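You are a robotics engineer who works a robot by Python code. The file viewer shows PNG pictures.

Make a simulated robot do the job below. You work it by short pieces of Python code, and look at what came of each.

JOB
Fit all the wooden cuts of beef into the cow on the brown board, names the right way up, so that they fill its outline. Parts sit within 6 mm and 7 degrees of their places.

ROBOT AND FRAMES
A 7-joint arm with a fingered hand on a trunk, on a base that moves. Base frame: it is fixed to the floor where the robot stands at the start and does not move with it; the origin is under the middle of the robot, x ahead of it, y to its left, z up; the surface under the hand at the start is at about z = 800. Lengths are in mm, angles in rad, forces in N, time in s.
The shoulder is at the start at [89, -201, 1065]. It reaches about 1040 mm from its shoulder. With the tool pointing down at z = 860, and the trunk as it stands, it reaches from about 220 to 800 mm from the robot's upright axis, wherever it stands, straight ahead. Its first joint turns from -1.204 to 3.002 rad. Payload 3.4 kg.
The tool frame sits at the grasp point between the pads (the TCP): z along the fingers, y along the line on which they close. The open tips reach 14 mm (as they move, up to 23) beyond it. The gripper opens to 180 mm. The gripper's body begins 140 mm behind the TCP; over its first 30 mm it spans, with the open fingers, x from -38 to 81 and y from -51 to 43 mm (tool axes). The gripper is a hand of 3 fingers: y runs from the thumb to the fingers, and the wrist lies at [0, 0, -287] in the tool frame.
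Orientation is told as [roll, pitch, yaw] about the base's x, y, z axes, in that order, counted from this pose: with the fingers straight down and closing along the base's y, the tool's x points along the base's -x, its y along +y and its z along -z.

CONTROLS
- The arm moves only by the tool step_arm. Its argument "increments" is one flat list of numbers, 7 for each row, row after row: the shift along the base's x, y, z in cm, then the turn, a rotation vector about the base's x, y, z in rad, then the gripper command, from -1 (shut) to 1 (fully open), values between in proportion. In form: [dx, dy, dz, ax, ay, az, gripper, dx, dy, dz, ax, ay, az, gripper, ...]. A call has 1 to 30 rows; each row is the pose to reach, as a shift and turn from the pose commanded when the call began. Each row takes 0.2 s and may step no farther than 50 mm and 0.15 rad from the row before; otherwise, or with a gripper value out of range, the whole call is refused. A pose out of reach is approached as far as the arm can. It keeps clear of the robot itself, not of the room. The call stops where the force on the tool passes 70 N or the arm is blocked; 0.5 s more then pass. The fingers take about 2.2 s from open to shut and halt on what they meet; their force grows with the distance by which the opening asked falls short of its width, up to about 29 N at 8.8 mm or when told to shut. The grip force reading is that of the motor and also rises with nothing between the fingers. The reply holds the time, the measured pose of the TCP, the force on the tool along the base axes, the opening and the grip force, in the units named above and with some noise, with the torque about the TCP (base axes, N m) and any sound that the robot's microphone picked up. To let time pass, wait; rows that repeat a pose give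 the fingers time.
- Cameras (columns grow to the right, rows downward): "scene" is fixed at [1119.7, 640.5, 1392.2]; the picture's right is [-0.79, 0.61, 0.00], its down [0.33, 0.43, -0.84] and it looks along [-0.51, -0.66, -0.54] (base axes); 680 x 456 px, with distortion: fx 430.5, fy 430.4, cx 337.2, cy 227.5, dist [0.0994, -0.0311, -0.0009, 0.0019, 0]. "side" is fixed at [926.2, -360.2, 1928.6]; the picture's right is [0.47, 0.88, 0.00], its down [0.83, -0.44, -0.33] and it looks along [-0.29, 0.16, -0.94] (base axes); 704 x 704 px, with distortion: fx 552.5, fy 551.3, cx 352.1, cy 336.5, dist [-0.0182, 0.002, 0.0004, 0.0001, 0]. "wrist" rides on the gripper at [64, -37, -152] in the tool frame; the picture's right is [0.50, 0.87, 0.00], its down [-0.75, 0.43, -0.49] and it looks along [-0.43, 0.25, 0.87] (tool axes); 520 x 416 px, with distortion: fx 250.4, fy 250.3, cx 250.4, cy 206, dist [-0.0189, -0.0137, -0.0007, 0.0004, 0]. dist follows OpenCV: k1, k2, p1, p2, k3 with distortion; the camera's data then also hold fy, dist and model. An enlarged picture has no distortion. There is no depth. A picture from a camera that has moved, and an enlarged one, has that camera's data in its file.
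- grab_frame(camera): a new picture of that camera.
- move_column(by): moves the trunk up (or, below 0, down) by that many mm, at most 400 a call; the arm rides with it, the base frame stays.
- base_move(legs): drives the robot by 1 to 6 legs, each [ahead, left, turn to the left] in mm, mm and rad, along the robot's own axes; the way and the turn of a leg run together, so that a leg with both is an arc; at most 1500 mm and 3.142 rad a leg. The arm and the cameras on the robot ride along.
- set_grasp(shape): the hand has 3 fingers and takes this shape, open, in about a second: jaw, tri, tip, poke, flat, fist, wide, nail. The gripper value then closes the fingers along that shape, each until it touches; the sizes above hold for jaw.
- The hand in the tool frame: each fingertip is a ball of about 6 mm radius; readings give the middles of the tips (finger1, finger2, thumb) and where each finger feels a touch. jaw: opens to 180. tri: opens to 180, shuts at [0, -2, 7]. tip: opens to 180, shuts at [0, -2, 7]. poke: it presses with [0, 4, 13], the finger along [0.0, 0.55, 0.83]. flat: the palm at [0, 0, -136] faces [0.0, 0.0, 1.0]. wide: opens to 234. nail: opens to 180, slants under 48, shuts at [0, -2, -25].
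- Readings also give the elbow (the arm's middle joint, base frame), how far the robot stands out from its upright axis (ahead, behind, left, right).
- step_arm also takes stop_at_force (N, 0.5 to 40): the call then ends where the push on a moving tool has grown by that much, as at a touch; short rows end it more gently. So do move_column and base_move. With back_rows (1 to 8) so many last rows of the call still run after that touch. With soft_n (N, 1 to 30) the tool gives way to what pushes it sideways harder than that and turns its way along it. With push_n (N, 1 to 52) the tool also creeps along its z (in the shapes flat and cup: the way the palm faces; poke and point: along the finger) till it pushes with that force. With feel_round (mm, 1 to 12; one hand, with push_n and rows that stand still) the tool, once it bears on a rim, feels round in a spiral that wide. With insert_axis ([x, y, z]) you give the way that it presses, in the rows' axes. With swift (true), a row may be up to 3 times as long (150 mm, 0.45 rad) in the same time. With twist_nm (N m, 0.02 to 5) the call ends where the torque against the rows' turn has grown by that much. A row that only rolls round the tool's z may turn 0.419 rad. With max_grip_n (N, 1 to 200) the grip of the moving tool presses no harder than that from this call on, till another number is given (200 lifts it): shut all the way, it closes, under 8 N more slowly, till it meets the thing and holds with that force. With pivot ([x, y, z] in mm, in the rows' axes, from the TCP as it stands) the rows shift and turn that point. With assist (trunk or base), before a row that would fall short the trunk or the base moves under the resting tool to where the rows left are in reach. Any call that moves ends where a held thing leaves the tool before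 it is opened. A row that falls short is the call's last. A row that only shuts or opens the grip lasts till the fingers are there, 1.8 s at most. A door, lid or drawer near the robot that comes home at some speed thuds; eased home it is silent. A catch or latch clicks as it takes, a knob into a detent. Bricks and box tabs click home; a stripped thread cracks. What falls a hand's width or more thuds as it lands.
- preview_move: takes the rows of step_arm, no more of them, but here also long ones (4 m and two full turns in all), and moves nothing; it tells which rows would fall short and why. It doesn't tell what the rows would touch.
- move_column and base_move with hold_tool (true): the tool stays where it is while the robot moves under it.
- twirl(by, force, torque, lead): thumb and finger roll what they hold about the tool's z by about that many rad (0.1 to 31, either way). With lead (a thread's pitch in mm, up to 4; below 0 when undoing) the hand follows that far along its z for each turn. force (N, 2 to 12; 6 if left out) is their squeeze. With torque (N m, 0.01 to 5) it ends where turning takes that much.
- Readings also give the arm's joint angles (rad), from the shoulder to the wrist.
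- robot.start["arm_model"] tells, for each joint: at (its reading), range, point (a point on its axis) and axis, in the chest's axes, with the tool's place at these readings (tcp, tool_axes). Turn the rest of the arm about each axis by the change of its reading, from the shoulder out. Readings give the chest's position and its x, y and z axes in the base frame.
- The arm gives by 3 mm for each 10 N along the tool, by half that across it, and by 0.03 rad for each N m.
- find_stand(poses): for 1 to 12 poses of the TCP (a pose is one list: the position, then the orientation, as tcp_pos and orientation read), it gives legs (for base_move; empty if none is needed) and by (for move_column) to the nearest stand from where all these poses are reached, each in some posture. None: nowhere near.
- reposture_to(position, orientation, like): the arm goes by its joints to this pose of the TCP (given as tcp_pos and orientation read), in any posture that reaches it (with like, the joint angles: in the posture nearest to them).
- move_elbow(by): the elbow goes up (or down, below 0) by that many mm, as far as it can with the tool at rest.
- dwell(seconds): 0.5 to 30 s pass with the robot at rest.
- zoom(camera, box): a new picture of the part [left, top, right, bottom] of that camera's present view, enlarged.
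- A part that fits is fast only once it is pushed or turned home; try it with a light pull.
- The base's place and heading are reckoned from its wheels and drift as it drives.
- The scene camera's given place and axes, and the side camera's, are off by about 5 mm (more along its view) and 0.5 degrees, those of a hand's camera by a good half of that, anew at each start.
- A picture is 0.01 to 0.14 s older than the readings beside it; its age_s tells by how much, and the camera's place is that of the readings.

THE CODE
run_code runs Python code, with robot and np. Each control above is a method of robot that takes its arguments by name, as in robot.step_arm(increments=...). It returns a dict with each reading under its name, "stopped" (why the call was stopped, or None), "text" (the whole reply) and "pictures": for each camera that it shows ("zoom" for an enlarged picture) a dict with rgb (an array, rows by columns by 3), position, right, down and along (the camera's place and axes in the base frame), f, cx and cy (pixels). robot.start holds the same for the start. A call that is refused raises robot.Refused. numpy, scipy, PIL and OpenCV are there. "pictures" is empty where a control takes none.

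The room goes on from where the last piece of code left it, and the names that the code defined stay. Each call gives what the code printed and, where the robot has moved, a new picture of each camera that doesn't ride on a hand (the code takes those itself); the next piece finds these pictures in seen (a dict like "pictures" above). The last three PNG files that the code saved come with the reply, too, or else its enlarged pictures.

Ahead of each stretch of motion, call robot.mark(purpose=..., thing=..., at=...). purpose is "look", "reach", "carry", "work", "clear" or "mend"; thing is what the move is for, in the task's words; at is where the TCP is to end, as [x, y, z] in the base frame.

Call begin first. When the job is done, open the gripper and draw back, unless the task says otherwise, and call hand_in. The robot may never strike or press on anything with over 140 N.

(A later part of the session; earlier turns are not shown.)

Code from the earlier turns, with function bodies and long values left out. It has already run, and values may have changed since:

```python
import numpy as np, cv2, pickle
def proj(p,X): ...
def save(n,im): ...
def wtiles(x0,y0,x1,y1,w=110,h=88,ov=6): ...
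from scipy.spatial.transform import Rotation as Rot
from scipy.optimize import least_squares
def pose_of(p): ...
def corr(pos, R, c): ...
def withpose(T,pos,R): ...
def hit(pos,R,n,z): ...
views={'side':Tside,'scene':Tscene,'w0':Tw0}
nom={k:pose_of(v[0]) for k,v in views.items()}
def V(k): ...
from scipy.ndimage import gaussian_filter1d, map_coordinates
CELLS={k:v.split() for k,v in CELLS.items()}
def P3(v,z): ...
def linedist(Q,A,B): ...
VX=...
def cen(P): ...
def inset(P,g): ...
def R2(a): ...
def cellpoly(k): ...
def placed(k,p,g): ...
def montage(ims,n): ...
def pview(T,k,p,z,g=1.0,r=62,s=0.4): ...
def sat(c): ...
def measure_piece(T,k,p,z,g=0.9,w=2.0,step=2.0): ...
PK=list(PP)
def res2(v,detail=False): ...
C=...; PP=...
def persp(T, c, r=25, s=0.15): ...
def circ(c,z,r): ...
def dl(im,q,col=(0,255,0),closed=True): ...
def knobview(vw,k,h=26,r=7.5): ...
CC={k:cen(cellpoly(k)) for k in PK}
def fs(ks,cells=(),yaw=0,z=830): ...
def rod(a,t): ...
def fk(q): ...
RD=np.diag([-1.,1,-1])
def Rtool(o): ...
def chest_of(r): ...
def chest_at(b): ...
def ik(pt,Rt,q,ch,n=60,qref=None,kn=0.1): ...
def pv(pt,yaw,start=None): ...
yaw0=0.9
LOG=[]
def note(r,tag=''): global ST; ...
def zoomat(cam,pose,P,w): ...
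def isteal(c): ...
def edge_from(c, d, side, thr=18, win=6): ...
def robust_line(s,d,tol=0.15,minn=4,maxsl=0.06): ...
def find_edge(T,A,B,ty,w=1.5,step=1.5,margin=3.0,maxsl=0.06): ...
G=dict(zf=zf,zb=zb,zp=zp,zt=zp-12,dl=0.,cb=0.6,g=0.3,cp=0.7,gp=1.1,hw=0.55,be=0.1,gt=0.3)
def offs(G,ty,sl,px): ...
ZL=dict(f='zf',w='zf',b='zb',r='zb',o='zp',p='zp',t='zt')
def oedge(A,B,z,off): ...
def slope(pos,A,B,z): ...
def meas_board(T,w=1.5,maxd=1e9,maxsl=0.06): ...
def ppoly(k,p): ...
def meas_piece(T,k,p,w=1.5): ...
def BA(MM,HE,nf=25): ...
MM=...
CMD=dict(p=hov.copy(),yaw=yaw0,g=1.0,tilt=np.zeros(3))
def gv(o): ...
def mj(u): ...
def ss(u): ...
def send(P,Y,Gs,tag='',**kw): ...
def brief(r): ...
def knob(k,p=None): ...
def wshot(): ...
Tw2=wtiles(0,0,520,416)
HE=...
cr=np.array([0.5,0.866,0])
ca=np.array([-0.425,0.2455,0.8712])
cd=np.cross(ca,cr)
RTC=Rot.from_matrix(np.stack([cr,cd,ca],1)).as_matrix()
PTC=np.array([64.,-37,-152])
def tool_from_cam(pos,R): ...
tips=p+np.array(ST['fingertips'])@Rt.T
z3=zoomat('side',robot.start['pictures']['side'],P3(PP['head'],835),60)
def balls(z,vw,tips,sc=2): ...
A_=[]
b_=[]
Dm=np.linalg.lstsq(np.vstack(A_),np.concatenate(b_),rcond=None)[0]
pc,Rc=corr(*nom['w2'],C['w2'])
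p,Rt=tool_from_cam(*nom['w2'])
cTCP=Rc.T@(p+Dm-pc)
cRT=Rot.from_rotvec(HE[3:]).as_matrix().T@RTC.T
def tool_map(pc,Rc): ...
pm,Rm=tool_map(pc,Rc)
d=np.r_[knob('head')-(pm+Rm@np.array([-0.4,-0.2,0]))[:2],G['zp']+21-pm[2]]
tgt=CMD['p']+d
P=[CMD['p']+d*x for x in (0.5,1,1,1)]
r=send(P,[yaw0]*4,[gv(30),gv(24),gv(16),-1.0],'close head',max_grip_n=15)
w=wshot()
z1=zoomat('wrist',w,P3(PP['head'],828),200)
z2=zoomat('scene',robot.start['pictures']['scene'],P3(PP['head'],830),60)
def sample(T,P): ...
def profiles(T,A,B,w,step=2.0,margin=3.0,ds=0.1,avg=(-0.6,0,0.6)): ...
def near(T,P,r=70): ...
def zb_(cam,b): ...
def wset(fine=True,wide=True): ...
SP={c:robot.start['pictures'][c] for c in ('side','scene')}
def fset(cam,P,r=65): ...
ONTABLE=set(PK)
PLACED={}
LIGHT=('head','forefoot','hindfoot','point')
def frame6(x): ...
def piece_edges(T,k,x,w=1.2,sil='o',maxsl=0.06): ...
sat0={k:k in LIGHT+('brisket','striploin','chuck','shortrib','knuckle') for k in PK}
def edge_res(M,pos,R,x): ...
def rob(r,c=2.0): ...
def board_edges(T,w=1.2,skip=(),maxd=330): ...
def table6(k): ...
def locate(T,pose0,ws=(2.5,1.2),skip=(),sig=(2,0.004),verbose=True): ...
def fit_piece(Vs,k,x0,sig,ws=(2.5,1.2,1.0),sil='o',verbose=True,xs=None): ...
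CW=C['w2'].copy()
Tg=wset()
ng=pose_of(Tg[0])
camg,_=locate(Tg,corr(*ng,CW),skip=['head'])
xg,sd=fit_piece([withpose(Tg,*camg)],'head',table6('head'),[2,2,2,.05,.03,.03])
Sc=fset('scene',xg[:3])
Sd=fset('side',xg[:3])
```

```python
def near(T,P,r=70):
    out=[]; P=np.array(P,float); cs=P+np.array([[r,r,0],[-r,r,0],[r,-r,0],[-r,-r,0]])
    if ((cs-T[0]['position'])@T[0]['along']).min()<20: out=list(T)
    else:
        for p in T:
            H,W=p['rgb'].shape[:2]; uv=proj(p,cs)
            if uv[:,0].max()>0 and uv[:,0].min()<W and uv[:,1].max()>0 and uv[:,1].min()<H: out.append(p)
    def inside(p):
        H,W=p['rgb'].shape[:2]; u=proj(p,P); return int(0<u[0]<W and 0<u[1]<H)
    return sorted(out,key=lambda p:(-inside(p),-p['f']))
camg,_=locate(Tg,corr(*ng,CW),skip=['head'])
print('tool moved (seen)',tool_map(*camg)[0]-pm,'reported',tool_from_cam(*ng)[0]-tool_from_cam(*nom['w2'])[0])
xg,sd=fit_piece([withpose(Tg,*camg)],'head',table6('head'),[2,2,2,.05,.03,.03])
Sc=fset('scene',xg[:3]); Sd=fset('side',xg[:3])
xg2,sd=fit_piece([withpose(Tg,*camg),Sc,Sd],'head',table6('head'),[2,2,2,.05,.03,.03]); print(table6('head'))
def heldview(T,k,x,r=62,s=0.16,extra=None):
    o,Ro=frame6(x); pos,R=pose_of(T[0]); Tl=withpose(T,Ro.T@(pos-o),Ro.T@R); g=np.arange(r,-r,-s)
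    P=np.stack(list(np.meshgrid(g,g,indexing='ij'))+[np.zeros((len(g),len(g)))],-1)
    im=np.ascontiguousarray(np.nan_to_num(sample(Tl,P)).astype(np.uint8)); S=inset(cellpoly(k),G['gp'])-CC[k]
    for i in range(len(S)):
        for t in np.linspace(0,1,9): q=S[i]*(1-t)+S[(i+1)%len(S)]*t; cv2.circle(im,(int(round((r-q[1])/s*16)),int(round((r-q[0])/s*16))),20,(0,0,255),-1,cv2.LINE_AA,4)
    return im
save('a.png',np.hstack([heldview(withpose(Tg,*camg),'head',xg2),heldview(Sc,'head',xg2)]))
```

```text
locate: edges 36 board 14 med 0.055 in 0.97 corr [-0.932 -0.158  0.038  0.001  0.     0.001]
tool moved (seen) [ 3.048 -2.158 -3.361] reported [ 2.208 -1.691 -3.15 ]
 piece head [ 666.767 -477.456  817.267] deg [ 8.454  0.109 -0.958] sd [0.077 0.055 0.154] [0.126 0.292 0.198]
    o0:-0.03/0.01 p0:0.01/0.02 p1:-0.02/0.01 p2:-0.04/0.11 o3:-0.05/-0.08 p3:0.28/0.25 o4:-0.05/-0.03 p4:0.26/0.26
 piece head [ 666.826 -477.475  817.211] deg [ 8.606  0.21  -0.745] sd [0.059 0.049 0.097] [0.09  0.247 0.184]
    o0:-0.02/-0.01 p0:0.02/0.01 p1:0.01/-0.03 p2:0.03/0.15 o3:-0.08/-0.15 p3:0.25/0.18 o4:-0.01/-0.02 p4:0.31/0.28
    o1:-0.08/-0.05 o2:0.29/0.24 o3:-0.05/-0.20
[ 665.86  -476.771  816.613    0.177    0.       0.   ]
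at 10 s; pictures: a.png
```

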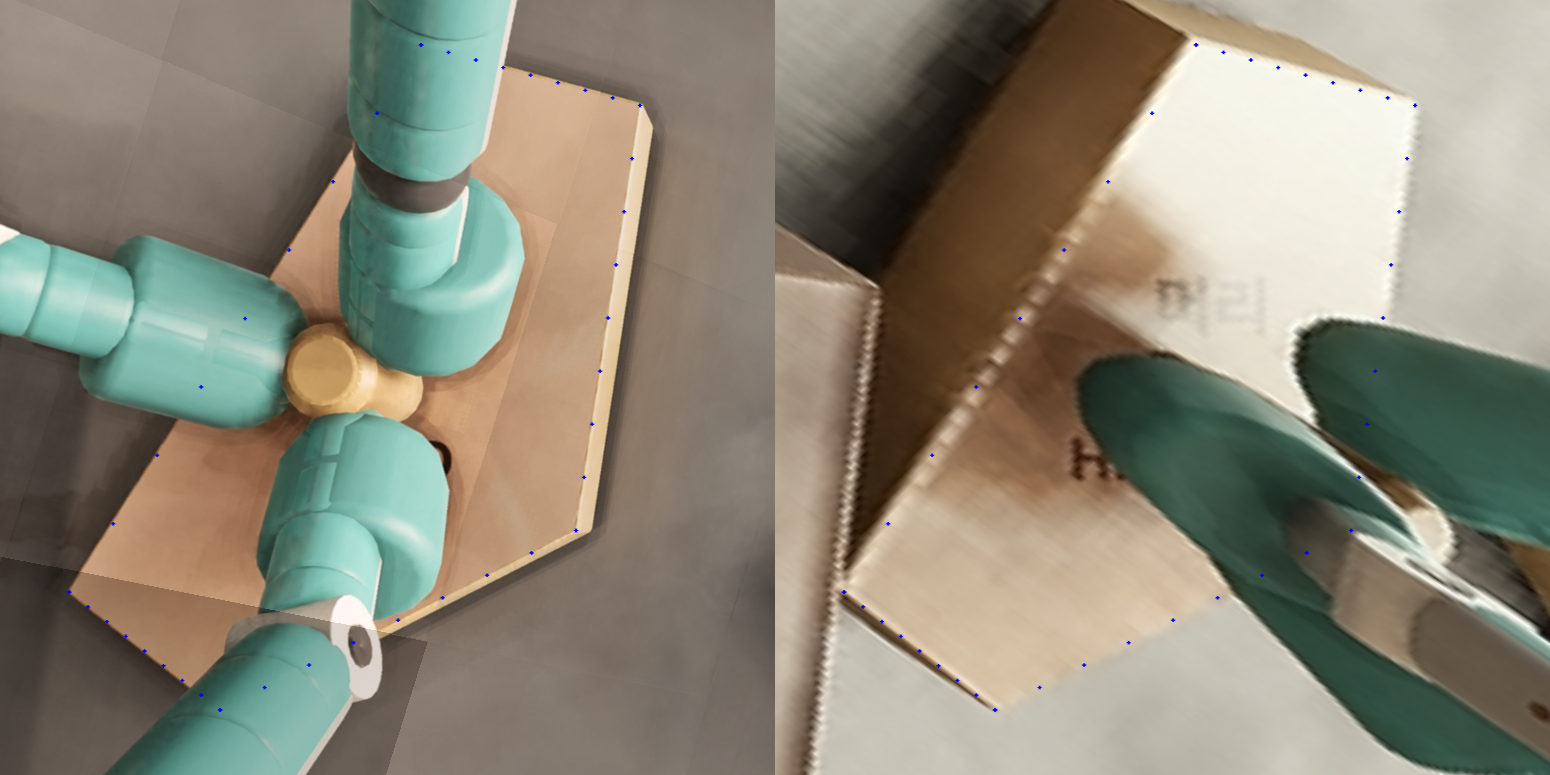

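```python
CMD['R']=Rtool([0,0,CMD['yaw']])
def sendR(P,Rv,Gs,tag='',**kw):
    # P absolute positions, Rv rotation vectors from the pose commanded now
    rows=[]
    for p,rv,g in zip(P,Rv,Gs): rows+=[float(x) for x in [*((np.asarray(p)-CMD['p'])/10),*rv,g]]
    r=note(robot.step_arm(increments=rows,**kw),tag)
    CMD.update(p=np.array(P[-1],float),R=Rot.from_rotvec(Rv[-1]).as_matrix()@CMD['R'],g=float(Gs[-1]),yaw=CMD['yaw']+float(Rv[-1][2]))
    return r
def trap(u,a=0.3):
    u=np.clip(u,0,1); v=1/(1-a)
    f=lambda x: v*(x/2-a/(2*np.pi)*np.sin(np.pi*x/a))
    return np.where(u<a,f(u),np.where(u>1-a,1-f(1-u),v*(u-a/2)))
def arc(p1,dyaw,ztop,pre=2,post=2,up=5,down=5,vmax=44,wmax=0.14,a=0.28,nmin=7,nmax=30):
    p0=CMD['p']; L=np.linalg.norm((p1-p0)[:2])
    nh=int(np.ceil(max(L/vmax,abs(dyaw)/wmax)/(1-a))); nh=max(nh,nmin)
    if nh+pre+post>nmax:
        nh=nmax-pre-post; a=max(0.05,1-max(L/48,abs(dyaw)/0.148)/nh)
    n=nh+pre+post; i=np.arange(1,n+1); h=trap((i-pre)/nh,a)
    z=p0[2]+(ztop-p0[2])*ss(i/up)+(p1[2]-ztop)*ss((i-(n-down))/down)
    P=np.c_[p0[:2]+h[:,None]*(p1-p0)[:2],z]
    return P,h*dyaw
def inhand(cam,x):
    o,Ro=frame6(x); return cam[1].T@(o-cam[0]),cam[1].T@Ro
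def to6(o,Ro):
    zx=Ro[:,2]; tv=np.cross([0,0,1.],zx); Rz=Rot.from_rotvec(-tv).as_matrix()@Ro
    return np.r_[o,np.arctan2(Rz[1,0],Rz[0,0]),tv[:2]]
def fromhand(cam,h): return to6(cam[0]+cam[1]@h[0],cam[1]@h[1])
def wrap(a): return (a+np.pi)%(2*np.pi)-np.pi
def delta_to(cam,x,goal,dyaw=None):
    # shift of the TCP and turn about z that bring the piece (pose x) to goal=(x,y,ztop,yaw)
    o,Ro=frame6(x); ref=o+Ro@np.array([0,0,-8.]); t=tool_map(*cam)[0]
    dyaw=wrap(goal[3]-x[3]) if dyaw is None else dyaw
    return np.r_[goal[:2],goal[2]-8]-rod([0,0,1],dyaw)@(ref-t)-t,dyaw
HG=inhand(camg,xg2)
ZH=G['zb']+4+13
d,dy=delta_to(camg,xg2,np.r_[CC['head'],ZH,0]); tgt=CMD['p']+d
P,Y=arc(tgt,dy,888); print(len(P),np.round(P[:6]),np.round(P[-5:]),dy)
rows=[float(v) for p,y in zip(P,Y) for v in [*((p-CMD['p'])/10),0,0,y,-1]]
pv_=robot.preview_move(increments=rows); print(pv_['text'])
if pv_['text'].startswith('every'):
    robot.mark(purpose='carry',thing='head piece',at=[float(x) for x in tgt-[0,0,14]])
    r=sendR(P,[[0,0,y] for y in Y],[-1]*len(P),'carry head'); brief(r)
    ONTABLE.discard('head')
    Th=wset(); nh_=pose_of(Th[0])
    camh,_=locate(Th,corr(*nh_,CW),skip=['head'])
    print('tool in map',tool_map(*camh)[0],'minus cmd',tool_map(*camh)[0]-CMD['p'],Rot.from_matrix(tool_map(*camh)[1]@CMD['R'].T).as_rotvec())
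    x0=fromhand(camh,HG); print('expected',x0[:3],np.degrees(x0[3:]),'cell',CC['head'])
    Sc=fset('scene',x0[:3]); Sd=fset('side',x0[:3])
    xh,sd=fit_piece([withpose(Th,*camh)],'head',x0,[1,1,1,.02,.02,.02],sil='O')
    xh2,sd=fit_piece([withpose(Th,*camh),Sc,Sd],'head',x0,[1,1,1,.02,.02,.02],sil='O')
    save('a.png',np.hstack([heldview(withpose(Th,*camh),'head',xh2),heldview(Sd,'head',xh2)])); save('b.png',Sc[0]['rgb']); save('c.png',cv2.resize(wshot()['rgb'],None,fx=2,fy=2))
```

```text
22 [[ 669. -479.  840.]
 [ 669. -479.  853.]
 [ 669. -478.  869.]
 [ 668. -469.  882.]
 [ 665. -448.  888.]
 [ 661. -415.  888.]] [[603.  61. 886.]
 [602.  70. 880.]
 [602.  72. 873.]
 [602.  72. 868.]
 [602.  72. 866.]] -0.15020672213773167
every row is in reach
fingertips at the last pose, as now bent (base frame): [[593.0, 70.0, 860.0], [605.0, 81.0, 860.0], [610.0, 64.0, 860.0]]
t 14.5 stop None tcp [601.8, 71.6, 865.4] [0.003, -0.004, 0.754] F [-0.3, 0.2, -0.6] T [-0.01, 0.03, 0.0] open 16.3 gf 14.6 q [2.012, 0.229, -1.655, 1.323, -1.367, 1.585, 1.904] | cmd [602.258  71.534 865.622] 0.7498
 locate: edges 20 board 10 med 0.07 in 0.9 corr [-0.477 -2.206 -1.405  0.001 -0.    -0.001]
tool in map [598.847  71.483 869.348] minus cmd [-3.411 -0.051  3.726] [ 0.005 -0.001  0.004]
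expected [600.04   70.839 848.338] [ 0.275  0.25  -0.804] cell [600.251  72.815]
 piece head [600.119  70.743 848.673] deg [-0.243  0.324 -0.651] sd [0.077 0.057 0.153] [0.124 0.301 0.218]
    O0:-0.02/0.06 p0:-0.11/-0.01 p1:-0.00/0.01 p2:-0.04/0.09 O3:-0.04/-0.09 p3:0.22/0.18 O4:-0.03/-0.04 p4:0.19/0.18
 piece head [600.274  70.699 848.576] deg [ 0.001  0.553 -0.274] sd [0.042 0.057 0.05 ] [0.059 0.19  0.152]
    O0:-0.05/-0.01 p0:0.32/-0.06 p1:0.06/-0.27 p2:0.11/0.17 O3:-0.06/-0.17 p3:0.20/0.11 O4:-0.02/-0.03 p4:0.20/0.20
    O1:-0.10/0.04 O2:0.14/-0.02 O3:-0.15/-0.14
    O2:0.05/0.10 O4:0.21/0.27
at 15 s; pictures: scene, side, a.png, b.png, c.png
```

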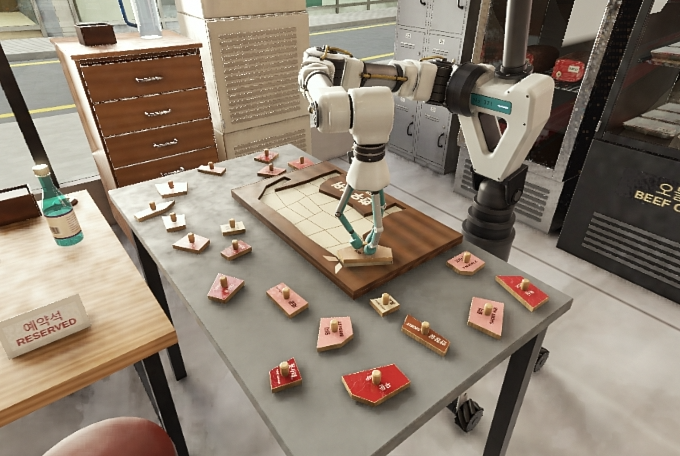

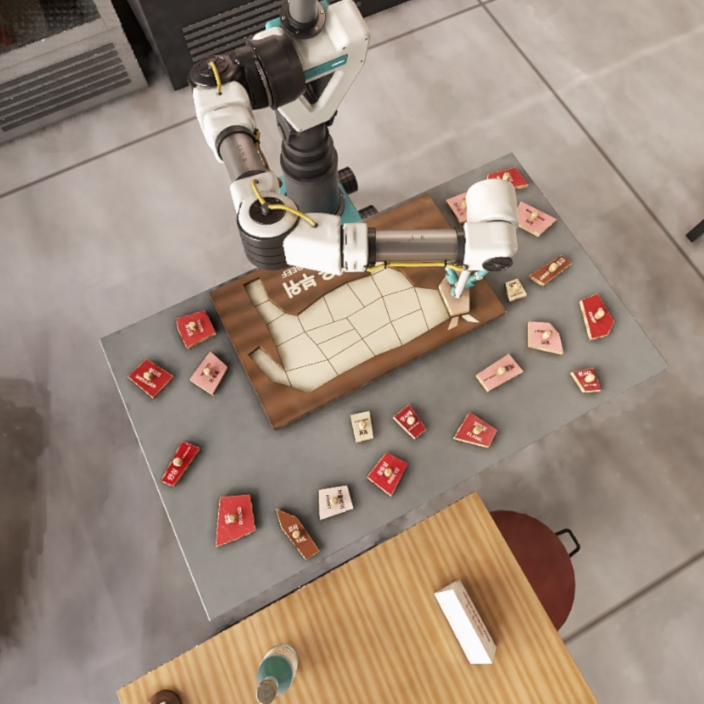

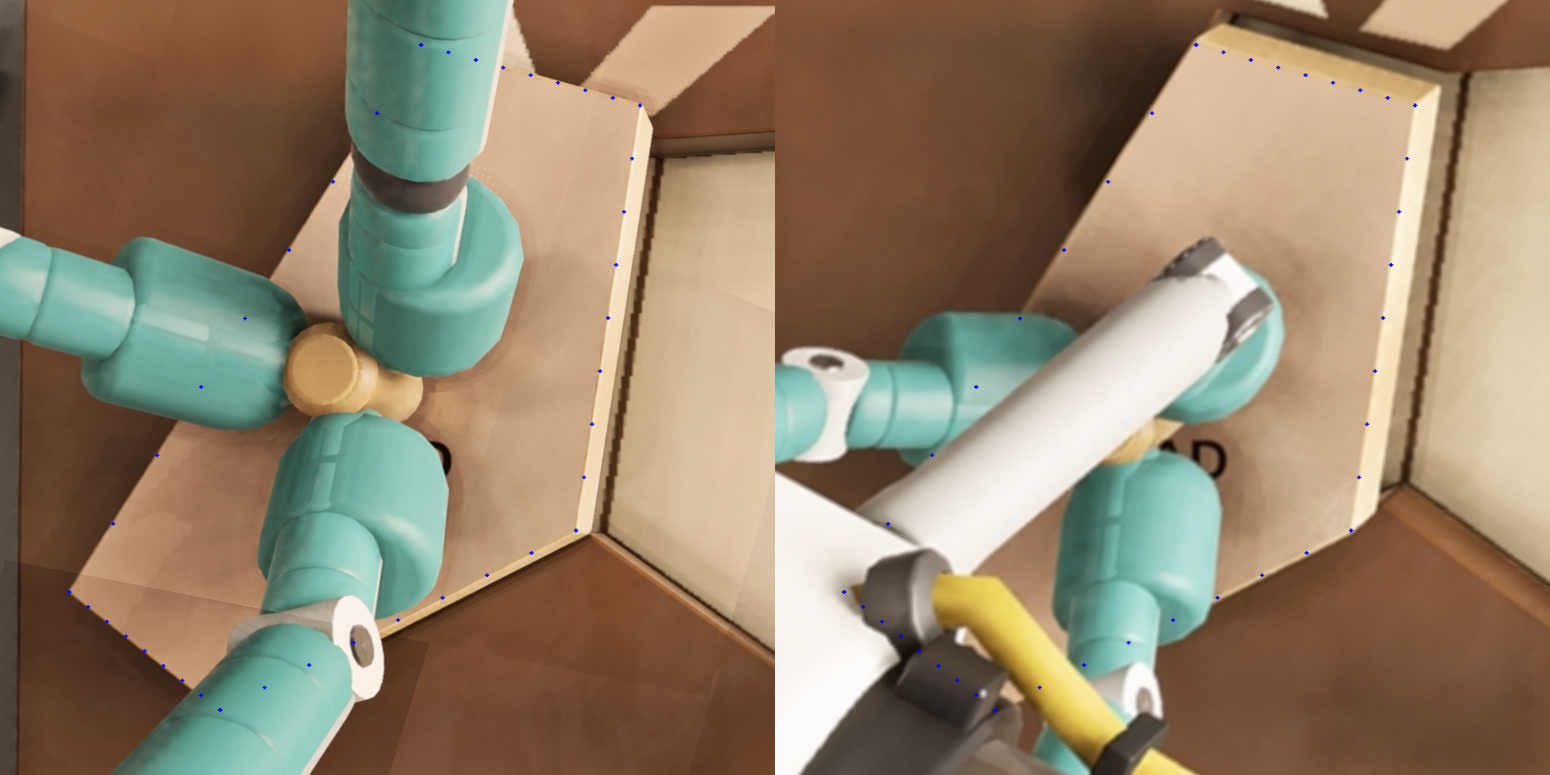

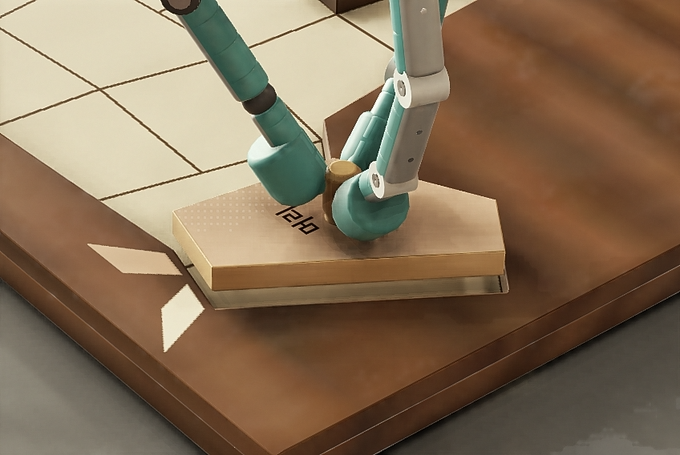

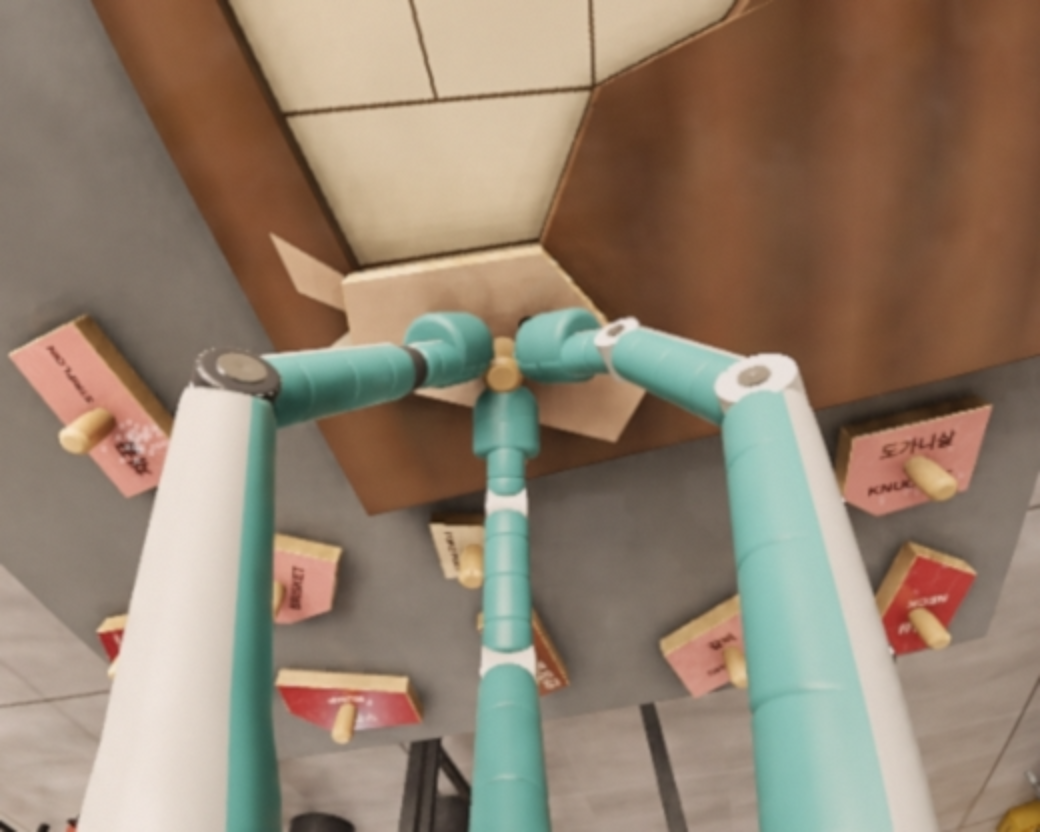

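```python
def piece_edges(T,k,x,w=1.2,sil='o',maxsl=0.06):
    o,Ro=frame6(x); pos,R=pose_of(T[0]); pl,Rl=Ro.T@(pos-o),Ro.T@R; Tl=withpose(T,pl,Rl); S=cellpoly(k)-CC[k]; M=[]; light=sat0[k]
    for i in range(len(S)):
        A,B=S[i],S[(i+1)%len(S)]; sl=slope(pl,A,B,0)
        for ty in ([sil,'p'] if sl<-0.02 and sil else ['p']):
            if ty=='p' and light and sl<-0.25 and sil: continue
            m=find_edge(Tl,*oedge(A,B,0,offs(G,ty,sl,0.15)),ty,w=w,step=1.2,margin=2.5,maxsl=maxsl)
            if m is None: continue
            if ty=='p' and m['px']>(0.42 if not light else 0.22): continue
            m.update(A=A,B=B,i=i,k=k,off=offs(G,ty,m['sl'],m['px']),sg=np.hypot(0.05,0.25*m['px'])*np.sqrt(1+8/m['cnt'])*(1.6 if light and ty=='p' else 1)); M.append(m)
    return M
xa=(xh+xh2)/2
d,dy=delta_to(camh,xa,np.r_[CC['head'],xa[2]-2.5,0]); print(d,dy)
p0=CMD['p'].copy(); u=[0.4,0.85,1]
r=sendR([p0+d*x for x in u],[[0,0,dy*x] for x in u],[-1]*3,'align head'); brief(r)
Th=wset(); nh_=pose_of(Th[0]); cam0=camh; HH=inhand(camh,xa)
camh,_=locate(Th,(cam0[0]+d,cam0[1]),skip=['head'],ws=(1.6,1.2))
print('tool moved',tool_map(*camh)[0]-tool_map(*cam0)[0],Rot.from_matrix(camh[1]@cam0[1].T).as_rotvec())
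x0=fromhand(camh,HH); print('expected',x0[:3],np.degrees(x0[3:]),'cell',CC['head'])
Sc=fset('scene',x0[:3]); Sd=fset('side',x0[:3])
xh,sd=fit_piece([withpose(Th,*camh)],'head',x0,[1,1,1,.02,.02,.02],sil='O',ws=(1.2,1))
xh2,sd=fit_piece([withpose(Th,*camh),Sc,Sd],'head',x0,[1,1,1,.02,.02,.02],sil='O',ws=(1.2,1))
z2=zoomat('scene',SP['scene'],P3(CC['head'],830),70); save('b.png',cv2.resize(z2['rgb'],None,fx=2,fy=2,interpolation=cv2.INTER_CUBIC))
```

```text
[-0.012  2.03  -2.5  ] 0.002111470627012224
t 15.5 stop None tcp [601.7, 73.5, 863.0] [0.003, -0.004, 0.754] F [0.3, 0.1, -1.0] T [-0.02, 0.0, -0.04] open 16.3 gf 15.1 q [2.009, 0.223, -1.655, 1.319, -1.368, 1.581, 1.906] | cmd [602.246  73.563 863.122] 0.7519
 locate: edges 21 board 10 med 0.098 in 0.93 corr [ 0.041  0.06  -0.01  -0.    -0.    -0.001]
tool moved [ 0.012  2.103 -2.448] [ 0. -0.  0.]
expected [600.219  72.826 846.177] [-0.102  0.442 -0.491] cell [600.251  72.815]
 piece head [600.086  72.893 846.367] deg [-0.376 -0.219 -0.625] sd [0.088 0.07  0.182] [0.137 0.325 0.246]
    O0:-0.04/0.04 p1:0.06/-0.08 p2:-0.05/0.10 O3:-0.02/0.01 O4:0.00/0.00
 piece head [600.31   72.813 846.106] deg [-0.011  0.351 -0.209] sd [0.048 0.064 0.054] [0.067 0.204 0.166]
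    O0:-0.05/-0.02 p1:0.06/-0.24 p2:0.14/0.20 O3:-0.01/-0.09 O4:0.03/0.03
    O1:-0.07/0.01 O2:0.12/0.02 O3:-0.24/-0.16
    O2:0.07/0.17 O4:0.18/0.28
at 15 s; pictures: scene, side, b.png
```

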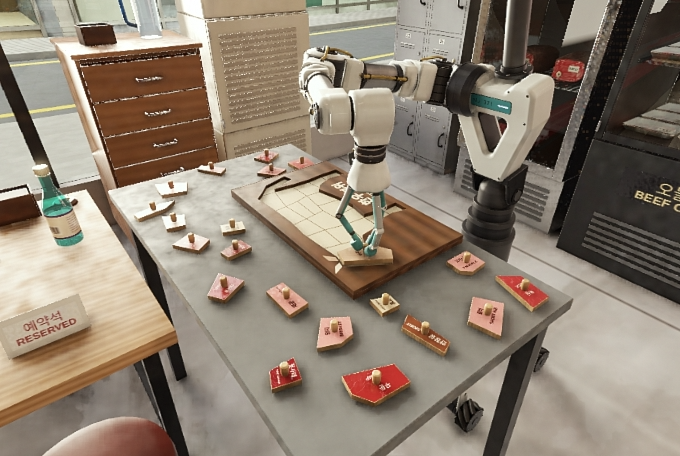

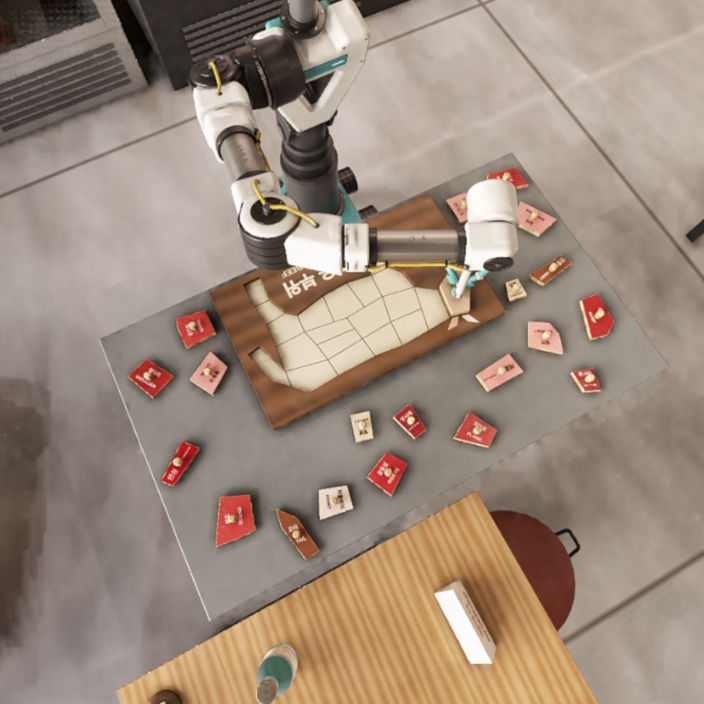

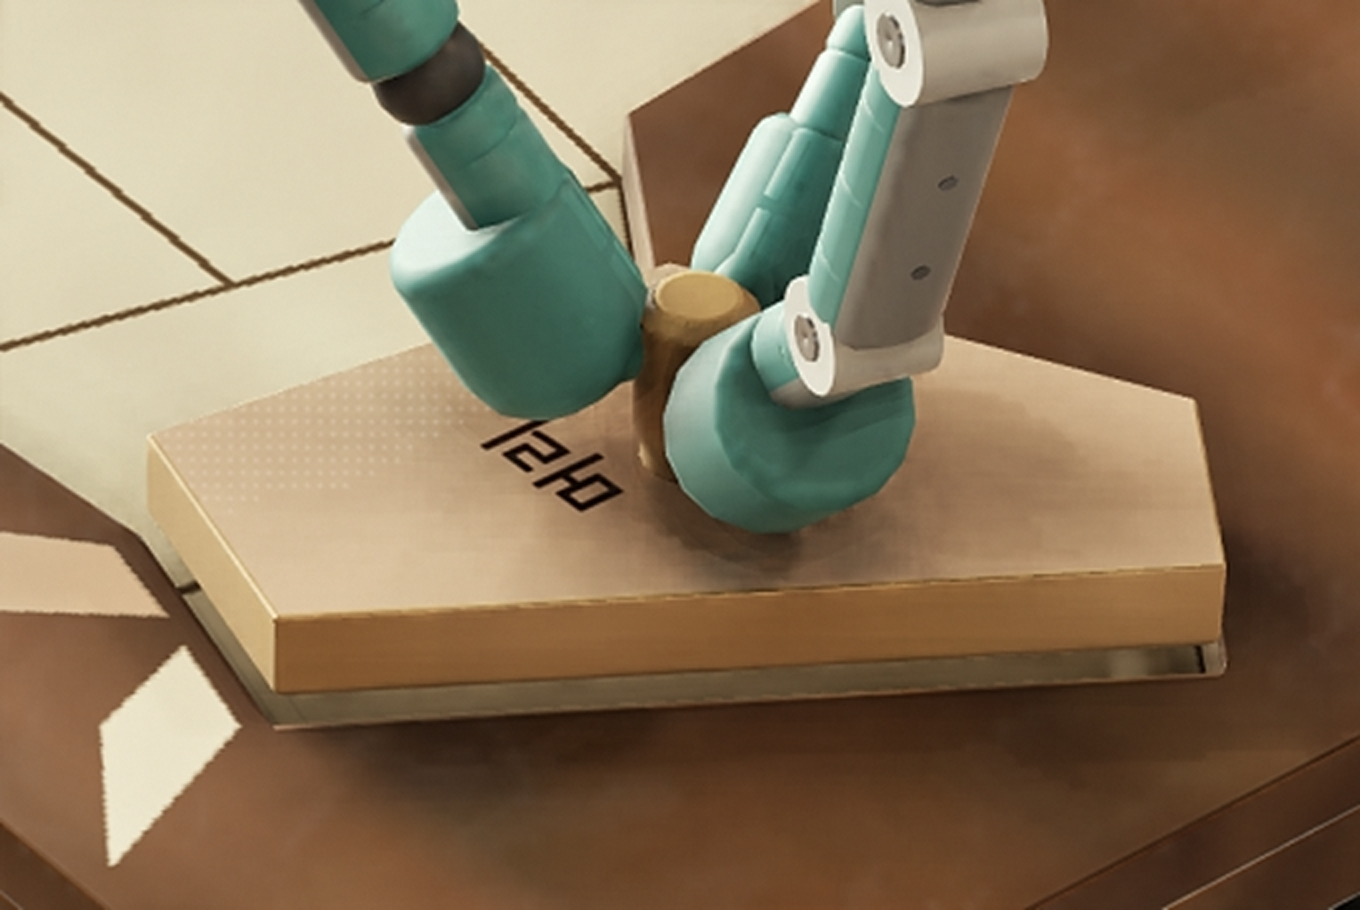

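```python
xa=(xh+xh2)/2; HH=inhand(camh,xa); cam0=camh
p0=CMD['p'].copy(); dz=np.array([1.5,3,4.5,6,7.5,9,10.3,11.3,12.1,12.8,13.4,14.0])
robot.mark(purpose='carry',thing='head piece',at=[float(x) for x in p0-[0,0,13.5]])
r=sendR([p0-[0,0,x] for x in dz],[[0,0,0]]*len(dz),[-1]*len(dz),'lower head',stop_at_force=3.0); print(r['text'])
Th=wset(); nh_=pose_of(Th[0])
camh,_=locate(Th,corr(*nh_,CW),skip=['head'])
print('tool moved',tool_map(*camh)[0]-tool_map(*cam0)[0],Rot.from_matrix(camh[1]@cam0[1].T).as_rotvec())
x0=fromhand(camh,HH); print('expected',x0[:3],np.degrees(x0[3:]),'cell',CC['head'])
Sc=fset('scene',x0[:3]); Sd=fset('side',x0[:3])
xh2,sd=fit_piece([withpose(Th,*camh),Sc,Sd],'head',x0,[1,1,1,.02,.02,.02],sil='O',ws=(1.6,1))
z2=zoomat('scene',SP['scene'],P3(CC['head'],830),70); save('b.png',cv2.resize(z2['rgb'],None,fx=2,fy=2,interpolation=cv2.INTER_CUBIC))
save('a.png',np.hstack([heldview(withpose(Th,*camh),'head',xh2),heldview(Sd,'head',xh2)]))
```

```text
time_s: 18.1
tcp_pos: [601.4, 73.0, 849.2]
orientation: [0.003, -0.004, 0.754]
contact_force: [-0.1, 0.6, 2.1]
torque: [0.01, 0.02, -0.04]
opening: 15.8
grip_force: 15.1
shape: jaw
fingertips: [[8.9, 5.4, 4.1], [-7.7, 4.7, 6.1], [-0.2, -11.9, 5.7]]
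touch: [[5.7, 2.9, 5.1], [-5.6, 2.1, 5.5], [-0.1, -7.9, 6.6]]
joint angles: [1.993, 0.229, -1.663, 1.33, -1.382, 1.564, 1.909]
elbow: [464.9, -258.5, 1132.9]
joints allow a turn about the tool's z of: [1.047, -4.887]
trunk travel left (down, up): [-175.0, 367.0]
robot x, y, heading: [-4.4, -0.7, 0.007]
stands out: [708.0, 255.0, 238.0, 333.0]
chest position: [74.5, -2.6, 1068.2]
chest axes: [[0.9725, 0.0005, -0.2331], [0.0, 1.0, 0.002], [0.2331, -0.002, 0.9725]]
 locate: edges 20 board 10 med 0.066 in 0.92 corr [ 0.615 -2.248 -1.695  0.001 -0.001  0.001]
tool moved [ -0.133  -1.357 -12.537] [ 0.001 -0.001 -0.001]
expected [600.088  71.509 833.7  ] [-0.239  0.105 -0.484] cell [600.251  72.815]
 piece head [600.19   71.525 834.321] deg [-0.358  2.21  -1.316] sd [0.06  0.06  0.081] [0.082 0.24  0.24 ]
    O0:-0.08/0.09 p1:0.01/0.09 p2:0.01/0.26 O3:0.03/-0.20 O4:0.04/0.40
    O1:-0.77/0.05 O2:0.17/-0.24
    O2:0.05/0.17 O4:1.04/1.35
at 18 s; pictures: scene, side, b.png, a.png
```

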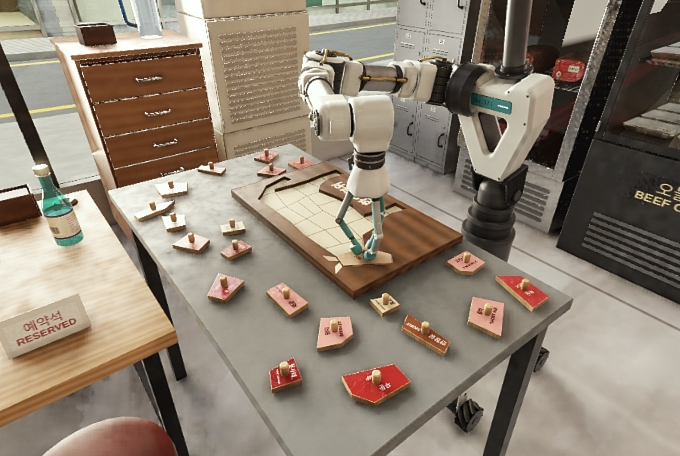

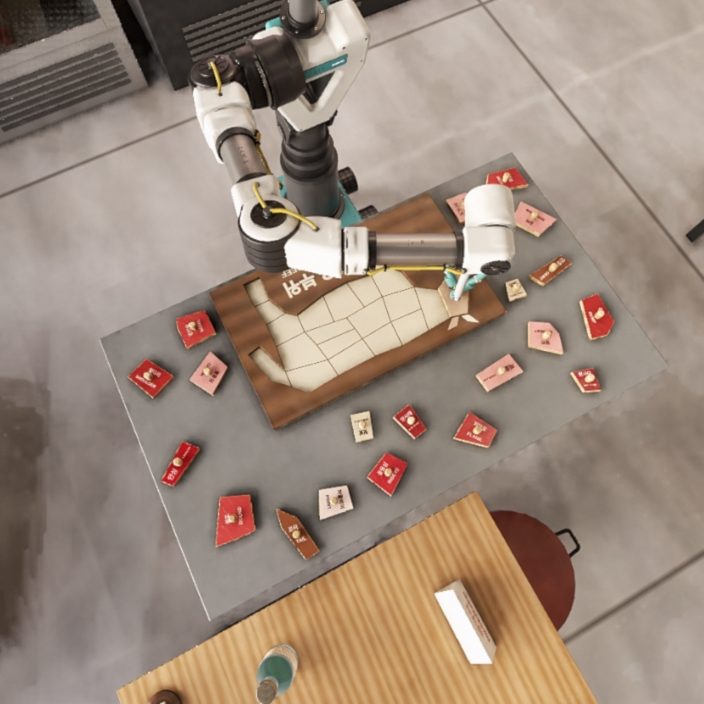

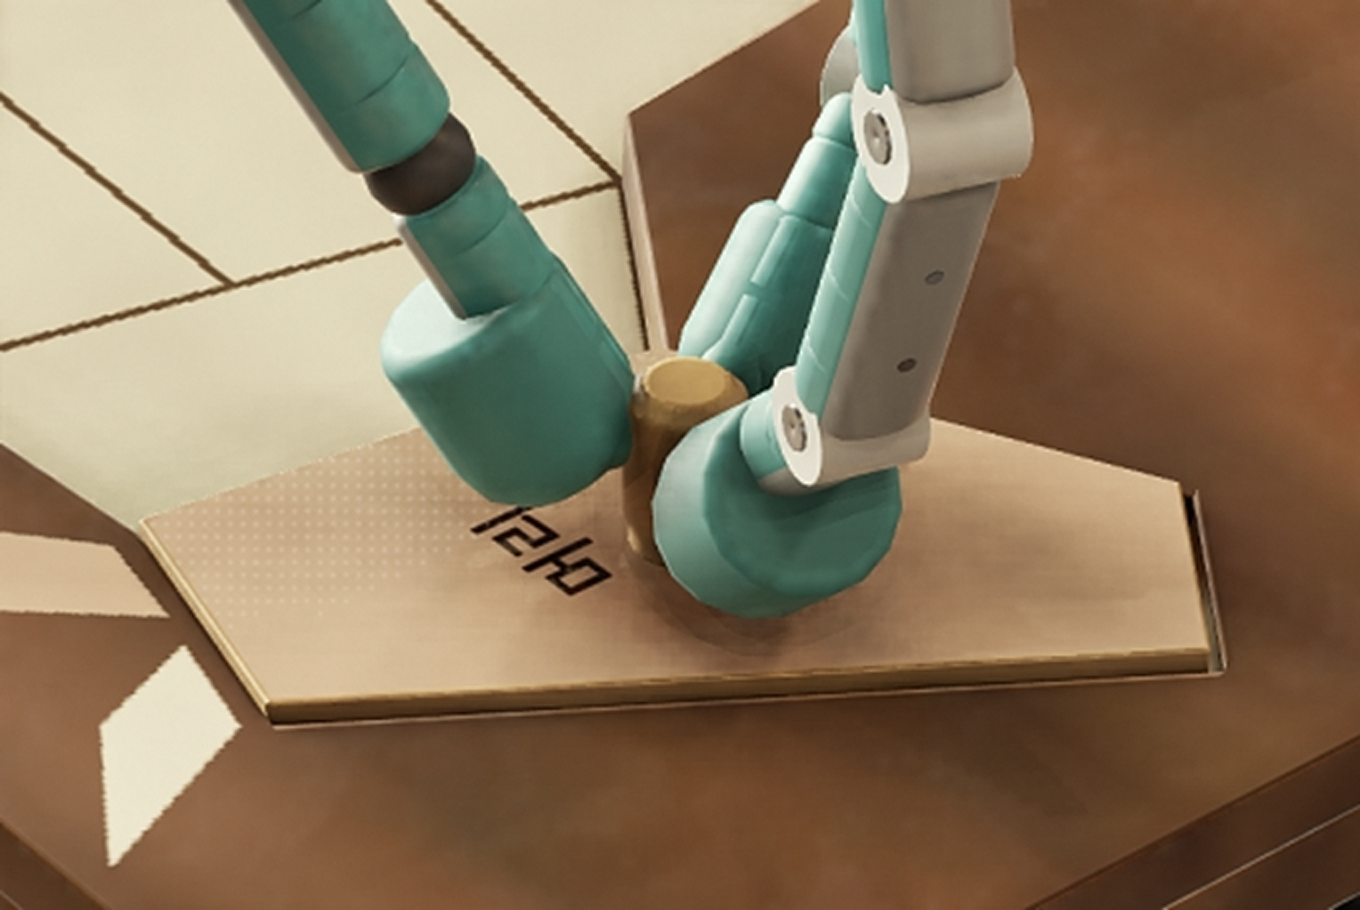

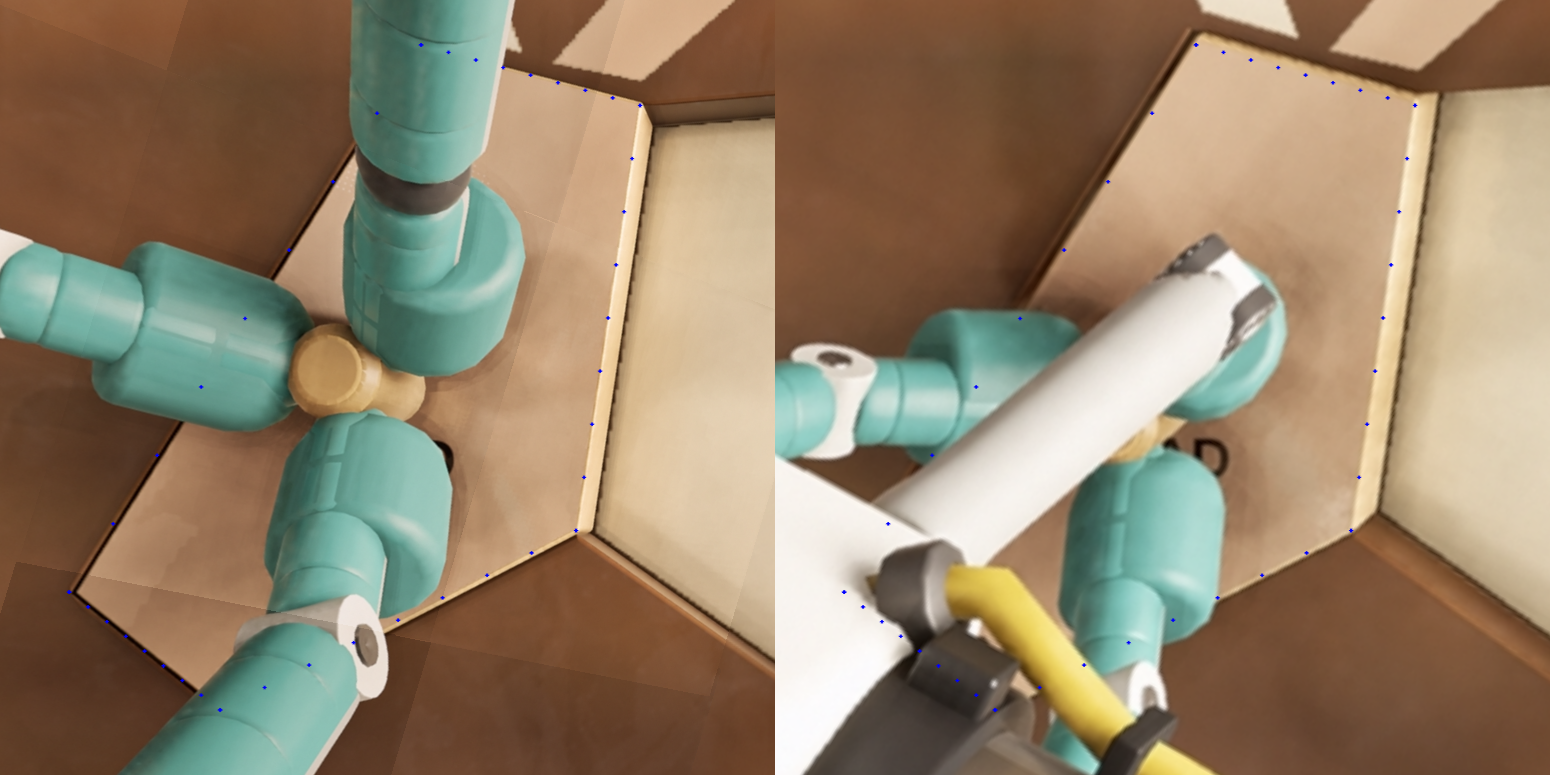

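```python
for tag,r in LOG:
    cp,cR=chest_of(r); p,R,_,_=fk(np.array(r['joint angles'])); print(tag,cp+cR@p,r['tcp_pos'],r['chest position'],Rot.from_matrix(cR).as_rotvec()*1000)
print(tool_from_cam(*nh_)[0],CMD['p'])
xh,sd=fit_piece([withpose(Th,*camh)],'head',x0,[1,1,1,.02,.01,.01],sil=None,ws=(1.6,1))
def kv(T,x):
    im,pr=persp(T,x[:3]+[0,0,8],r=24,s=0.08); dl(im,pr(circ(x,x[2],6))); dl(im,pr(circ(x,x[2]+22.5,4.5)),(0,0,255)); dl(im,pr(circ(x,x[2]+19.5,7)),(0,255,255)); return im
xx=np.r_[600.1,71.6,833.6,0,0,0]
save('a.png',np.hstack([kv(withpose(Th,*camh),xx),kv(Sc,xx)]))
ims=[]
for v in ('H0','H1','H2','A1'):
    im,pr=persp(Sc,P3(VX[v],832),r=10,s=0.045)
    for P in pr(np.array([P3(s,xx[2]) for s in inset(ppoly('head',np.r_[xx[:2],0]),1.06)])): cv2.circle(im,tuple(np.round(P).astype(int)),3,(0,255,0),-1)
    for P in pr(np.array([P3(s,G['zb']) for s in cellpoly('head')])): cv2.circle(im,tuple(np.round(P).astype(int)),3,(0,255,255),-1)
    ims.append(im)
save('b.png',montage(ims,4))
```

```text
hover head [ 666.551 -475.097  927.818] [667.6, -479.2, 922.8] [72.8, -7.0, 1071.7] [  5.65  231.978   0.758]
down head [ 664.64  -474.102  842.514] [666.2, -476.4, 839.4] [72.8, -7.2, 1071.8] [  5.855 231.88    0.708]
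close head [ 667.247 -476.062  838.92 ] [669.1, -479.6, 834.3] [72.8, -7.3, 1071.7] [  5.905 231.978   0.703]
carry head [600.996  75.689 864.467] [601.8, 71.6, 865.4] [74.9, -2.7, 1068.1] [  2.12  235.568   0.348]
align head [600.857  78.947 862.82 ] [601.7, 73.5, 863.0] [74.8, -2.7, 1068.1] [  2.169 235.568   0.255]
lower head [600.967  77.25  850.552] [601.4, 73.0, 849.2] [74.5, -2.6, 1068.2] [  2.02  235.253   0.249]
[601.798  73.66  851.245] [602.246  73.563 849.122]
 piece head [600.16   71.152 834.588] deg [-0.191  0.293 -0.564] sd [0.085 0.086 0.211] [0.148 0.33  0.289]
    p0:0.02/-0.00 p1:-0.02/0.02 p2:-0.04/0.08 p3:-0.00/-0.01 p4:0.03/-0.01
at 18 s; pictures: a.png, b.png
```

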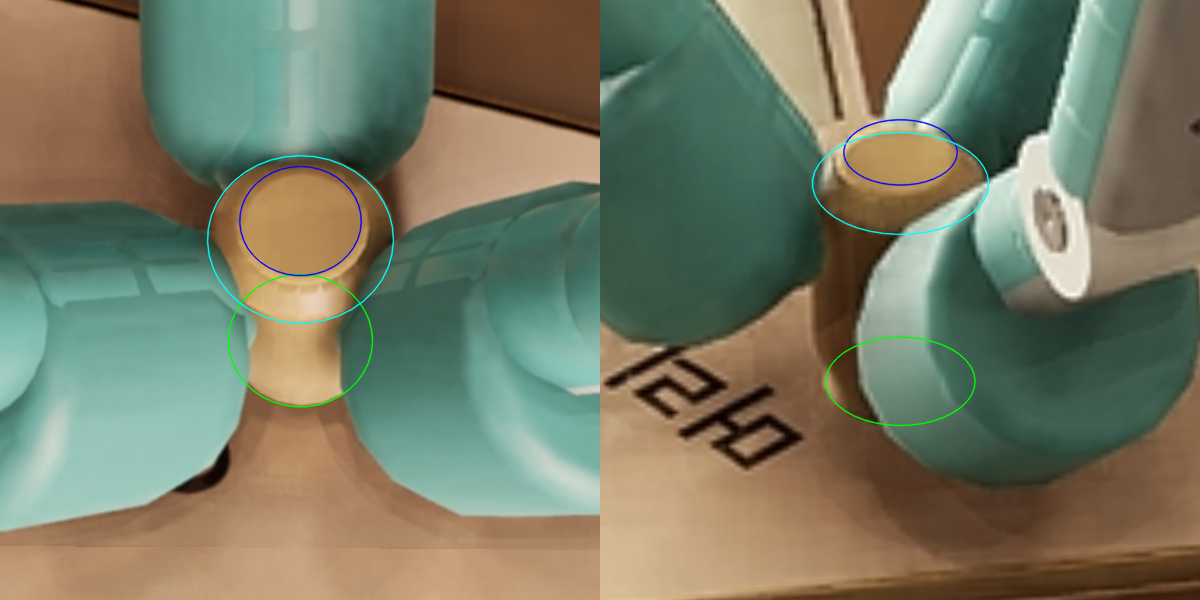

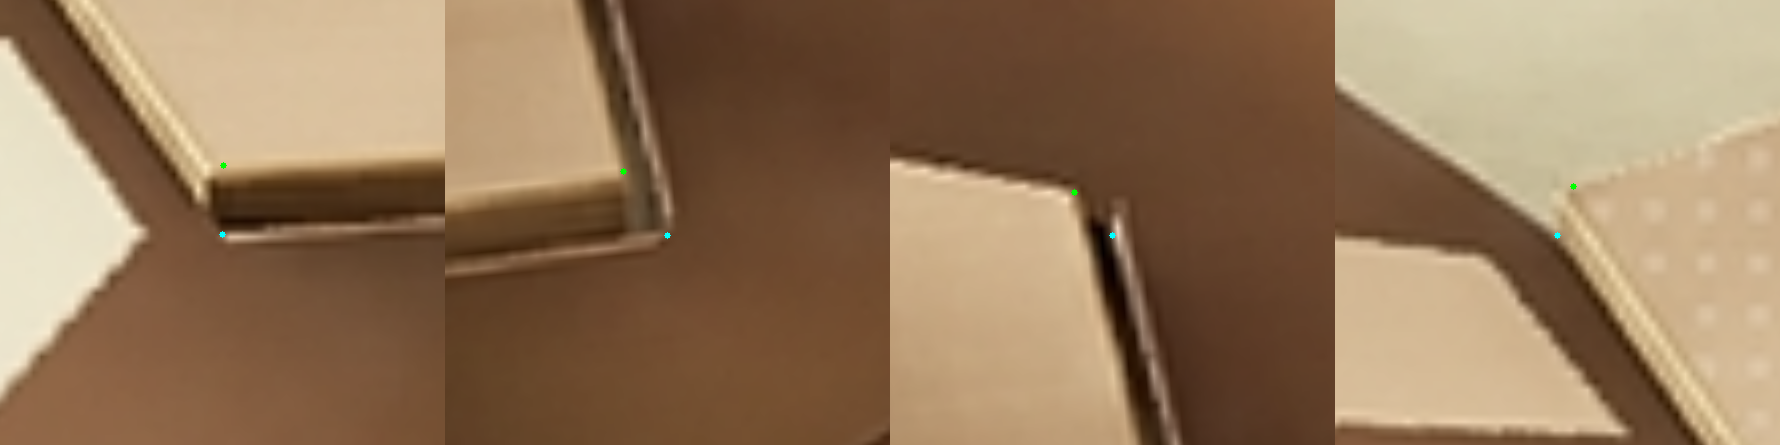

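```python
cam0=camh; p0=CMD['p'].copy(); d=np.array([-0.2,2.6,0.6])
robot.mark(purpose='work',thing='head piece',at=[float(x) for x in p0+d])
r=sendR([p0+d*x for x in (0.35,0.75,1)],[[0,0,0]]*3,[-1]*3,'home head'); brief(r)
Th=wset(); nh_=pose_of(Th[0])
camh,_=locate(Th,corr(*nh_,CW),skip=['head'])
print('tool moved',tool_map(*camh)[0]-tool_map(*cam0)[0],Rot.from_matrix(camh[1]@cam0[1].T).as_rotvec())
x0=fromhand(camh,HH); print('expected',x0[:3],np.degrees(x0[3:]),'cell',CC['head'])
x0[2]=833.6; x0[4:]=0
xh,sd=fit_piece([withpose(Th,*camh)],'head',x0,[1,1,.1,.02,.001,.001],sil=None,ws=(1.6,1))
z2=zoomat('scene',SP['scene'],P3(CC['head'],830),70); save('b.png',cv2.resize(z2['rgb'],None,fx=2,fy=2,interpolation=cv2.INTER_CUBIC))
```

```text
t 18.9 stop None tcp [601.3, 76.2, 849.8] [0.002, -0.004, 0.754] F [-0.6, -0.1, 1.5] T [-0.01, 0.01, 0.01] open 16.0 gf 14.6 q [1.993, 0.222, -1.663, 1.325, -1.381, 1.566, 1.911] | cmd [602.046  76.163 849.722] 0.7519
 locate: edges 21 board 10 med 0.064 in 0.86 corr [ 0.028 -2.678 -1.891 -0.001 -0.001 -0.   ]
tool moved [-0.222  2.299  0.052] [-0.001  0.001 -0.   ]
expected [599.844  73.783 833.751] [-0.249  0.036 -0.422] cell [600.251  72.815]
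 piece head [599.981  73.483 833.738] deg [-0.306  0.024 -0.004] sd [0.068 0.076 0.09 ] [0.112 0.057 0.057]
    p0:0.44/0.12 p1:0.01/0.17 p2:0.04/0.17 p3:0.05/0.14 p4:0.10/0.35
at 19 s; pictures: scene, side, b.png
```

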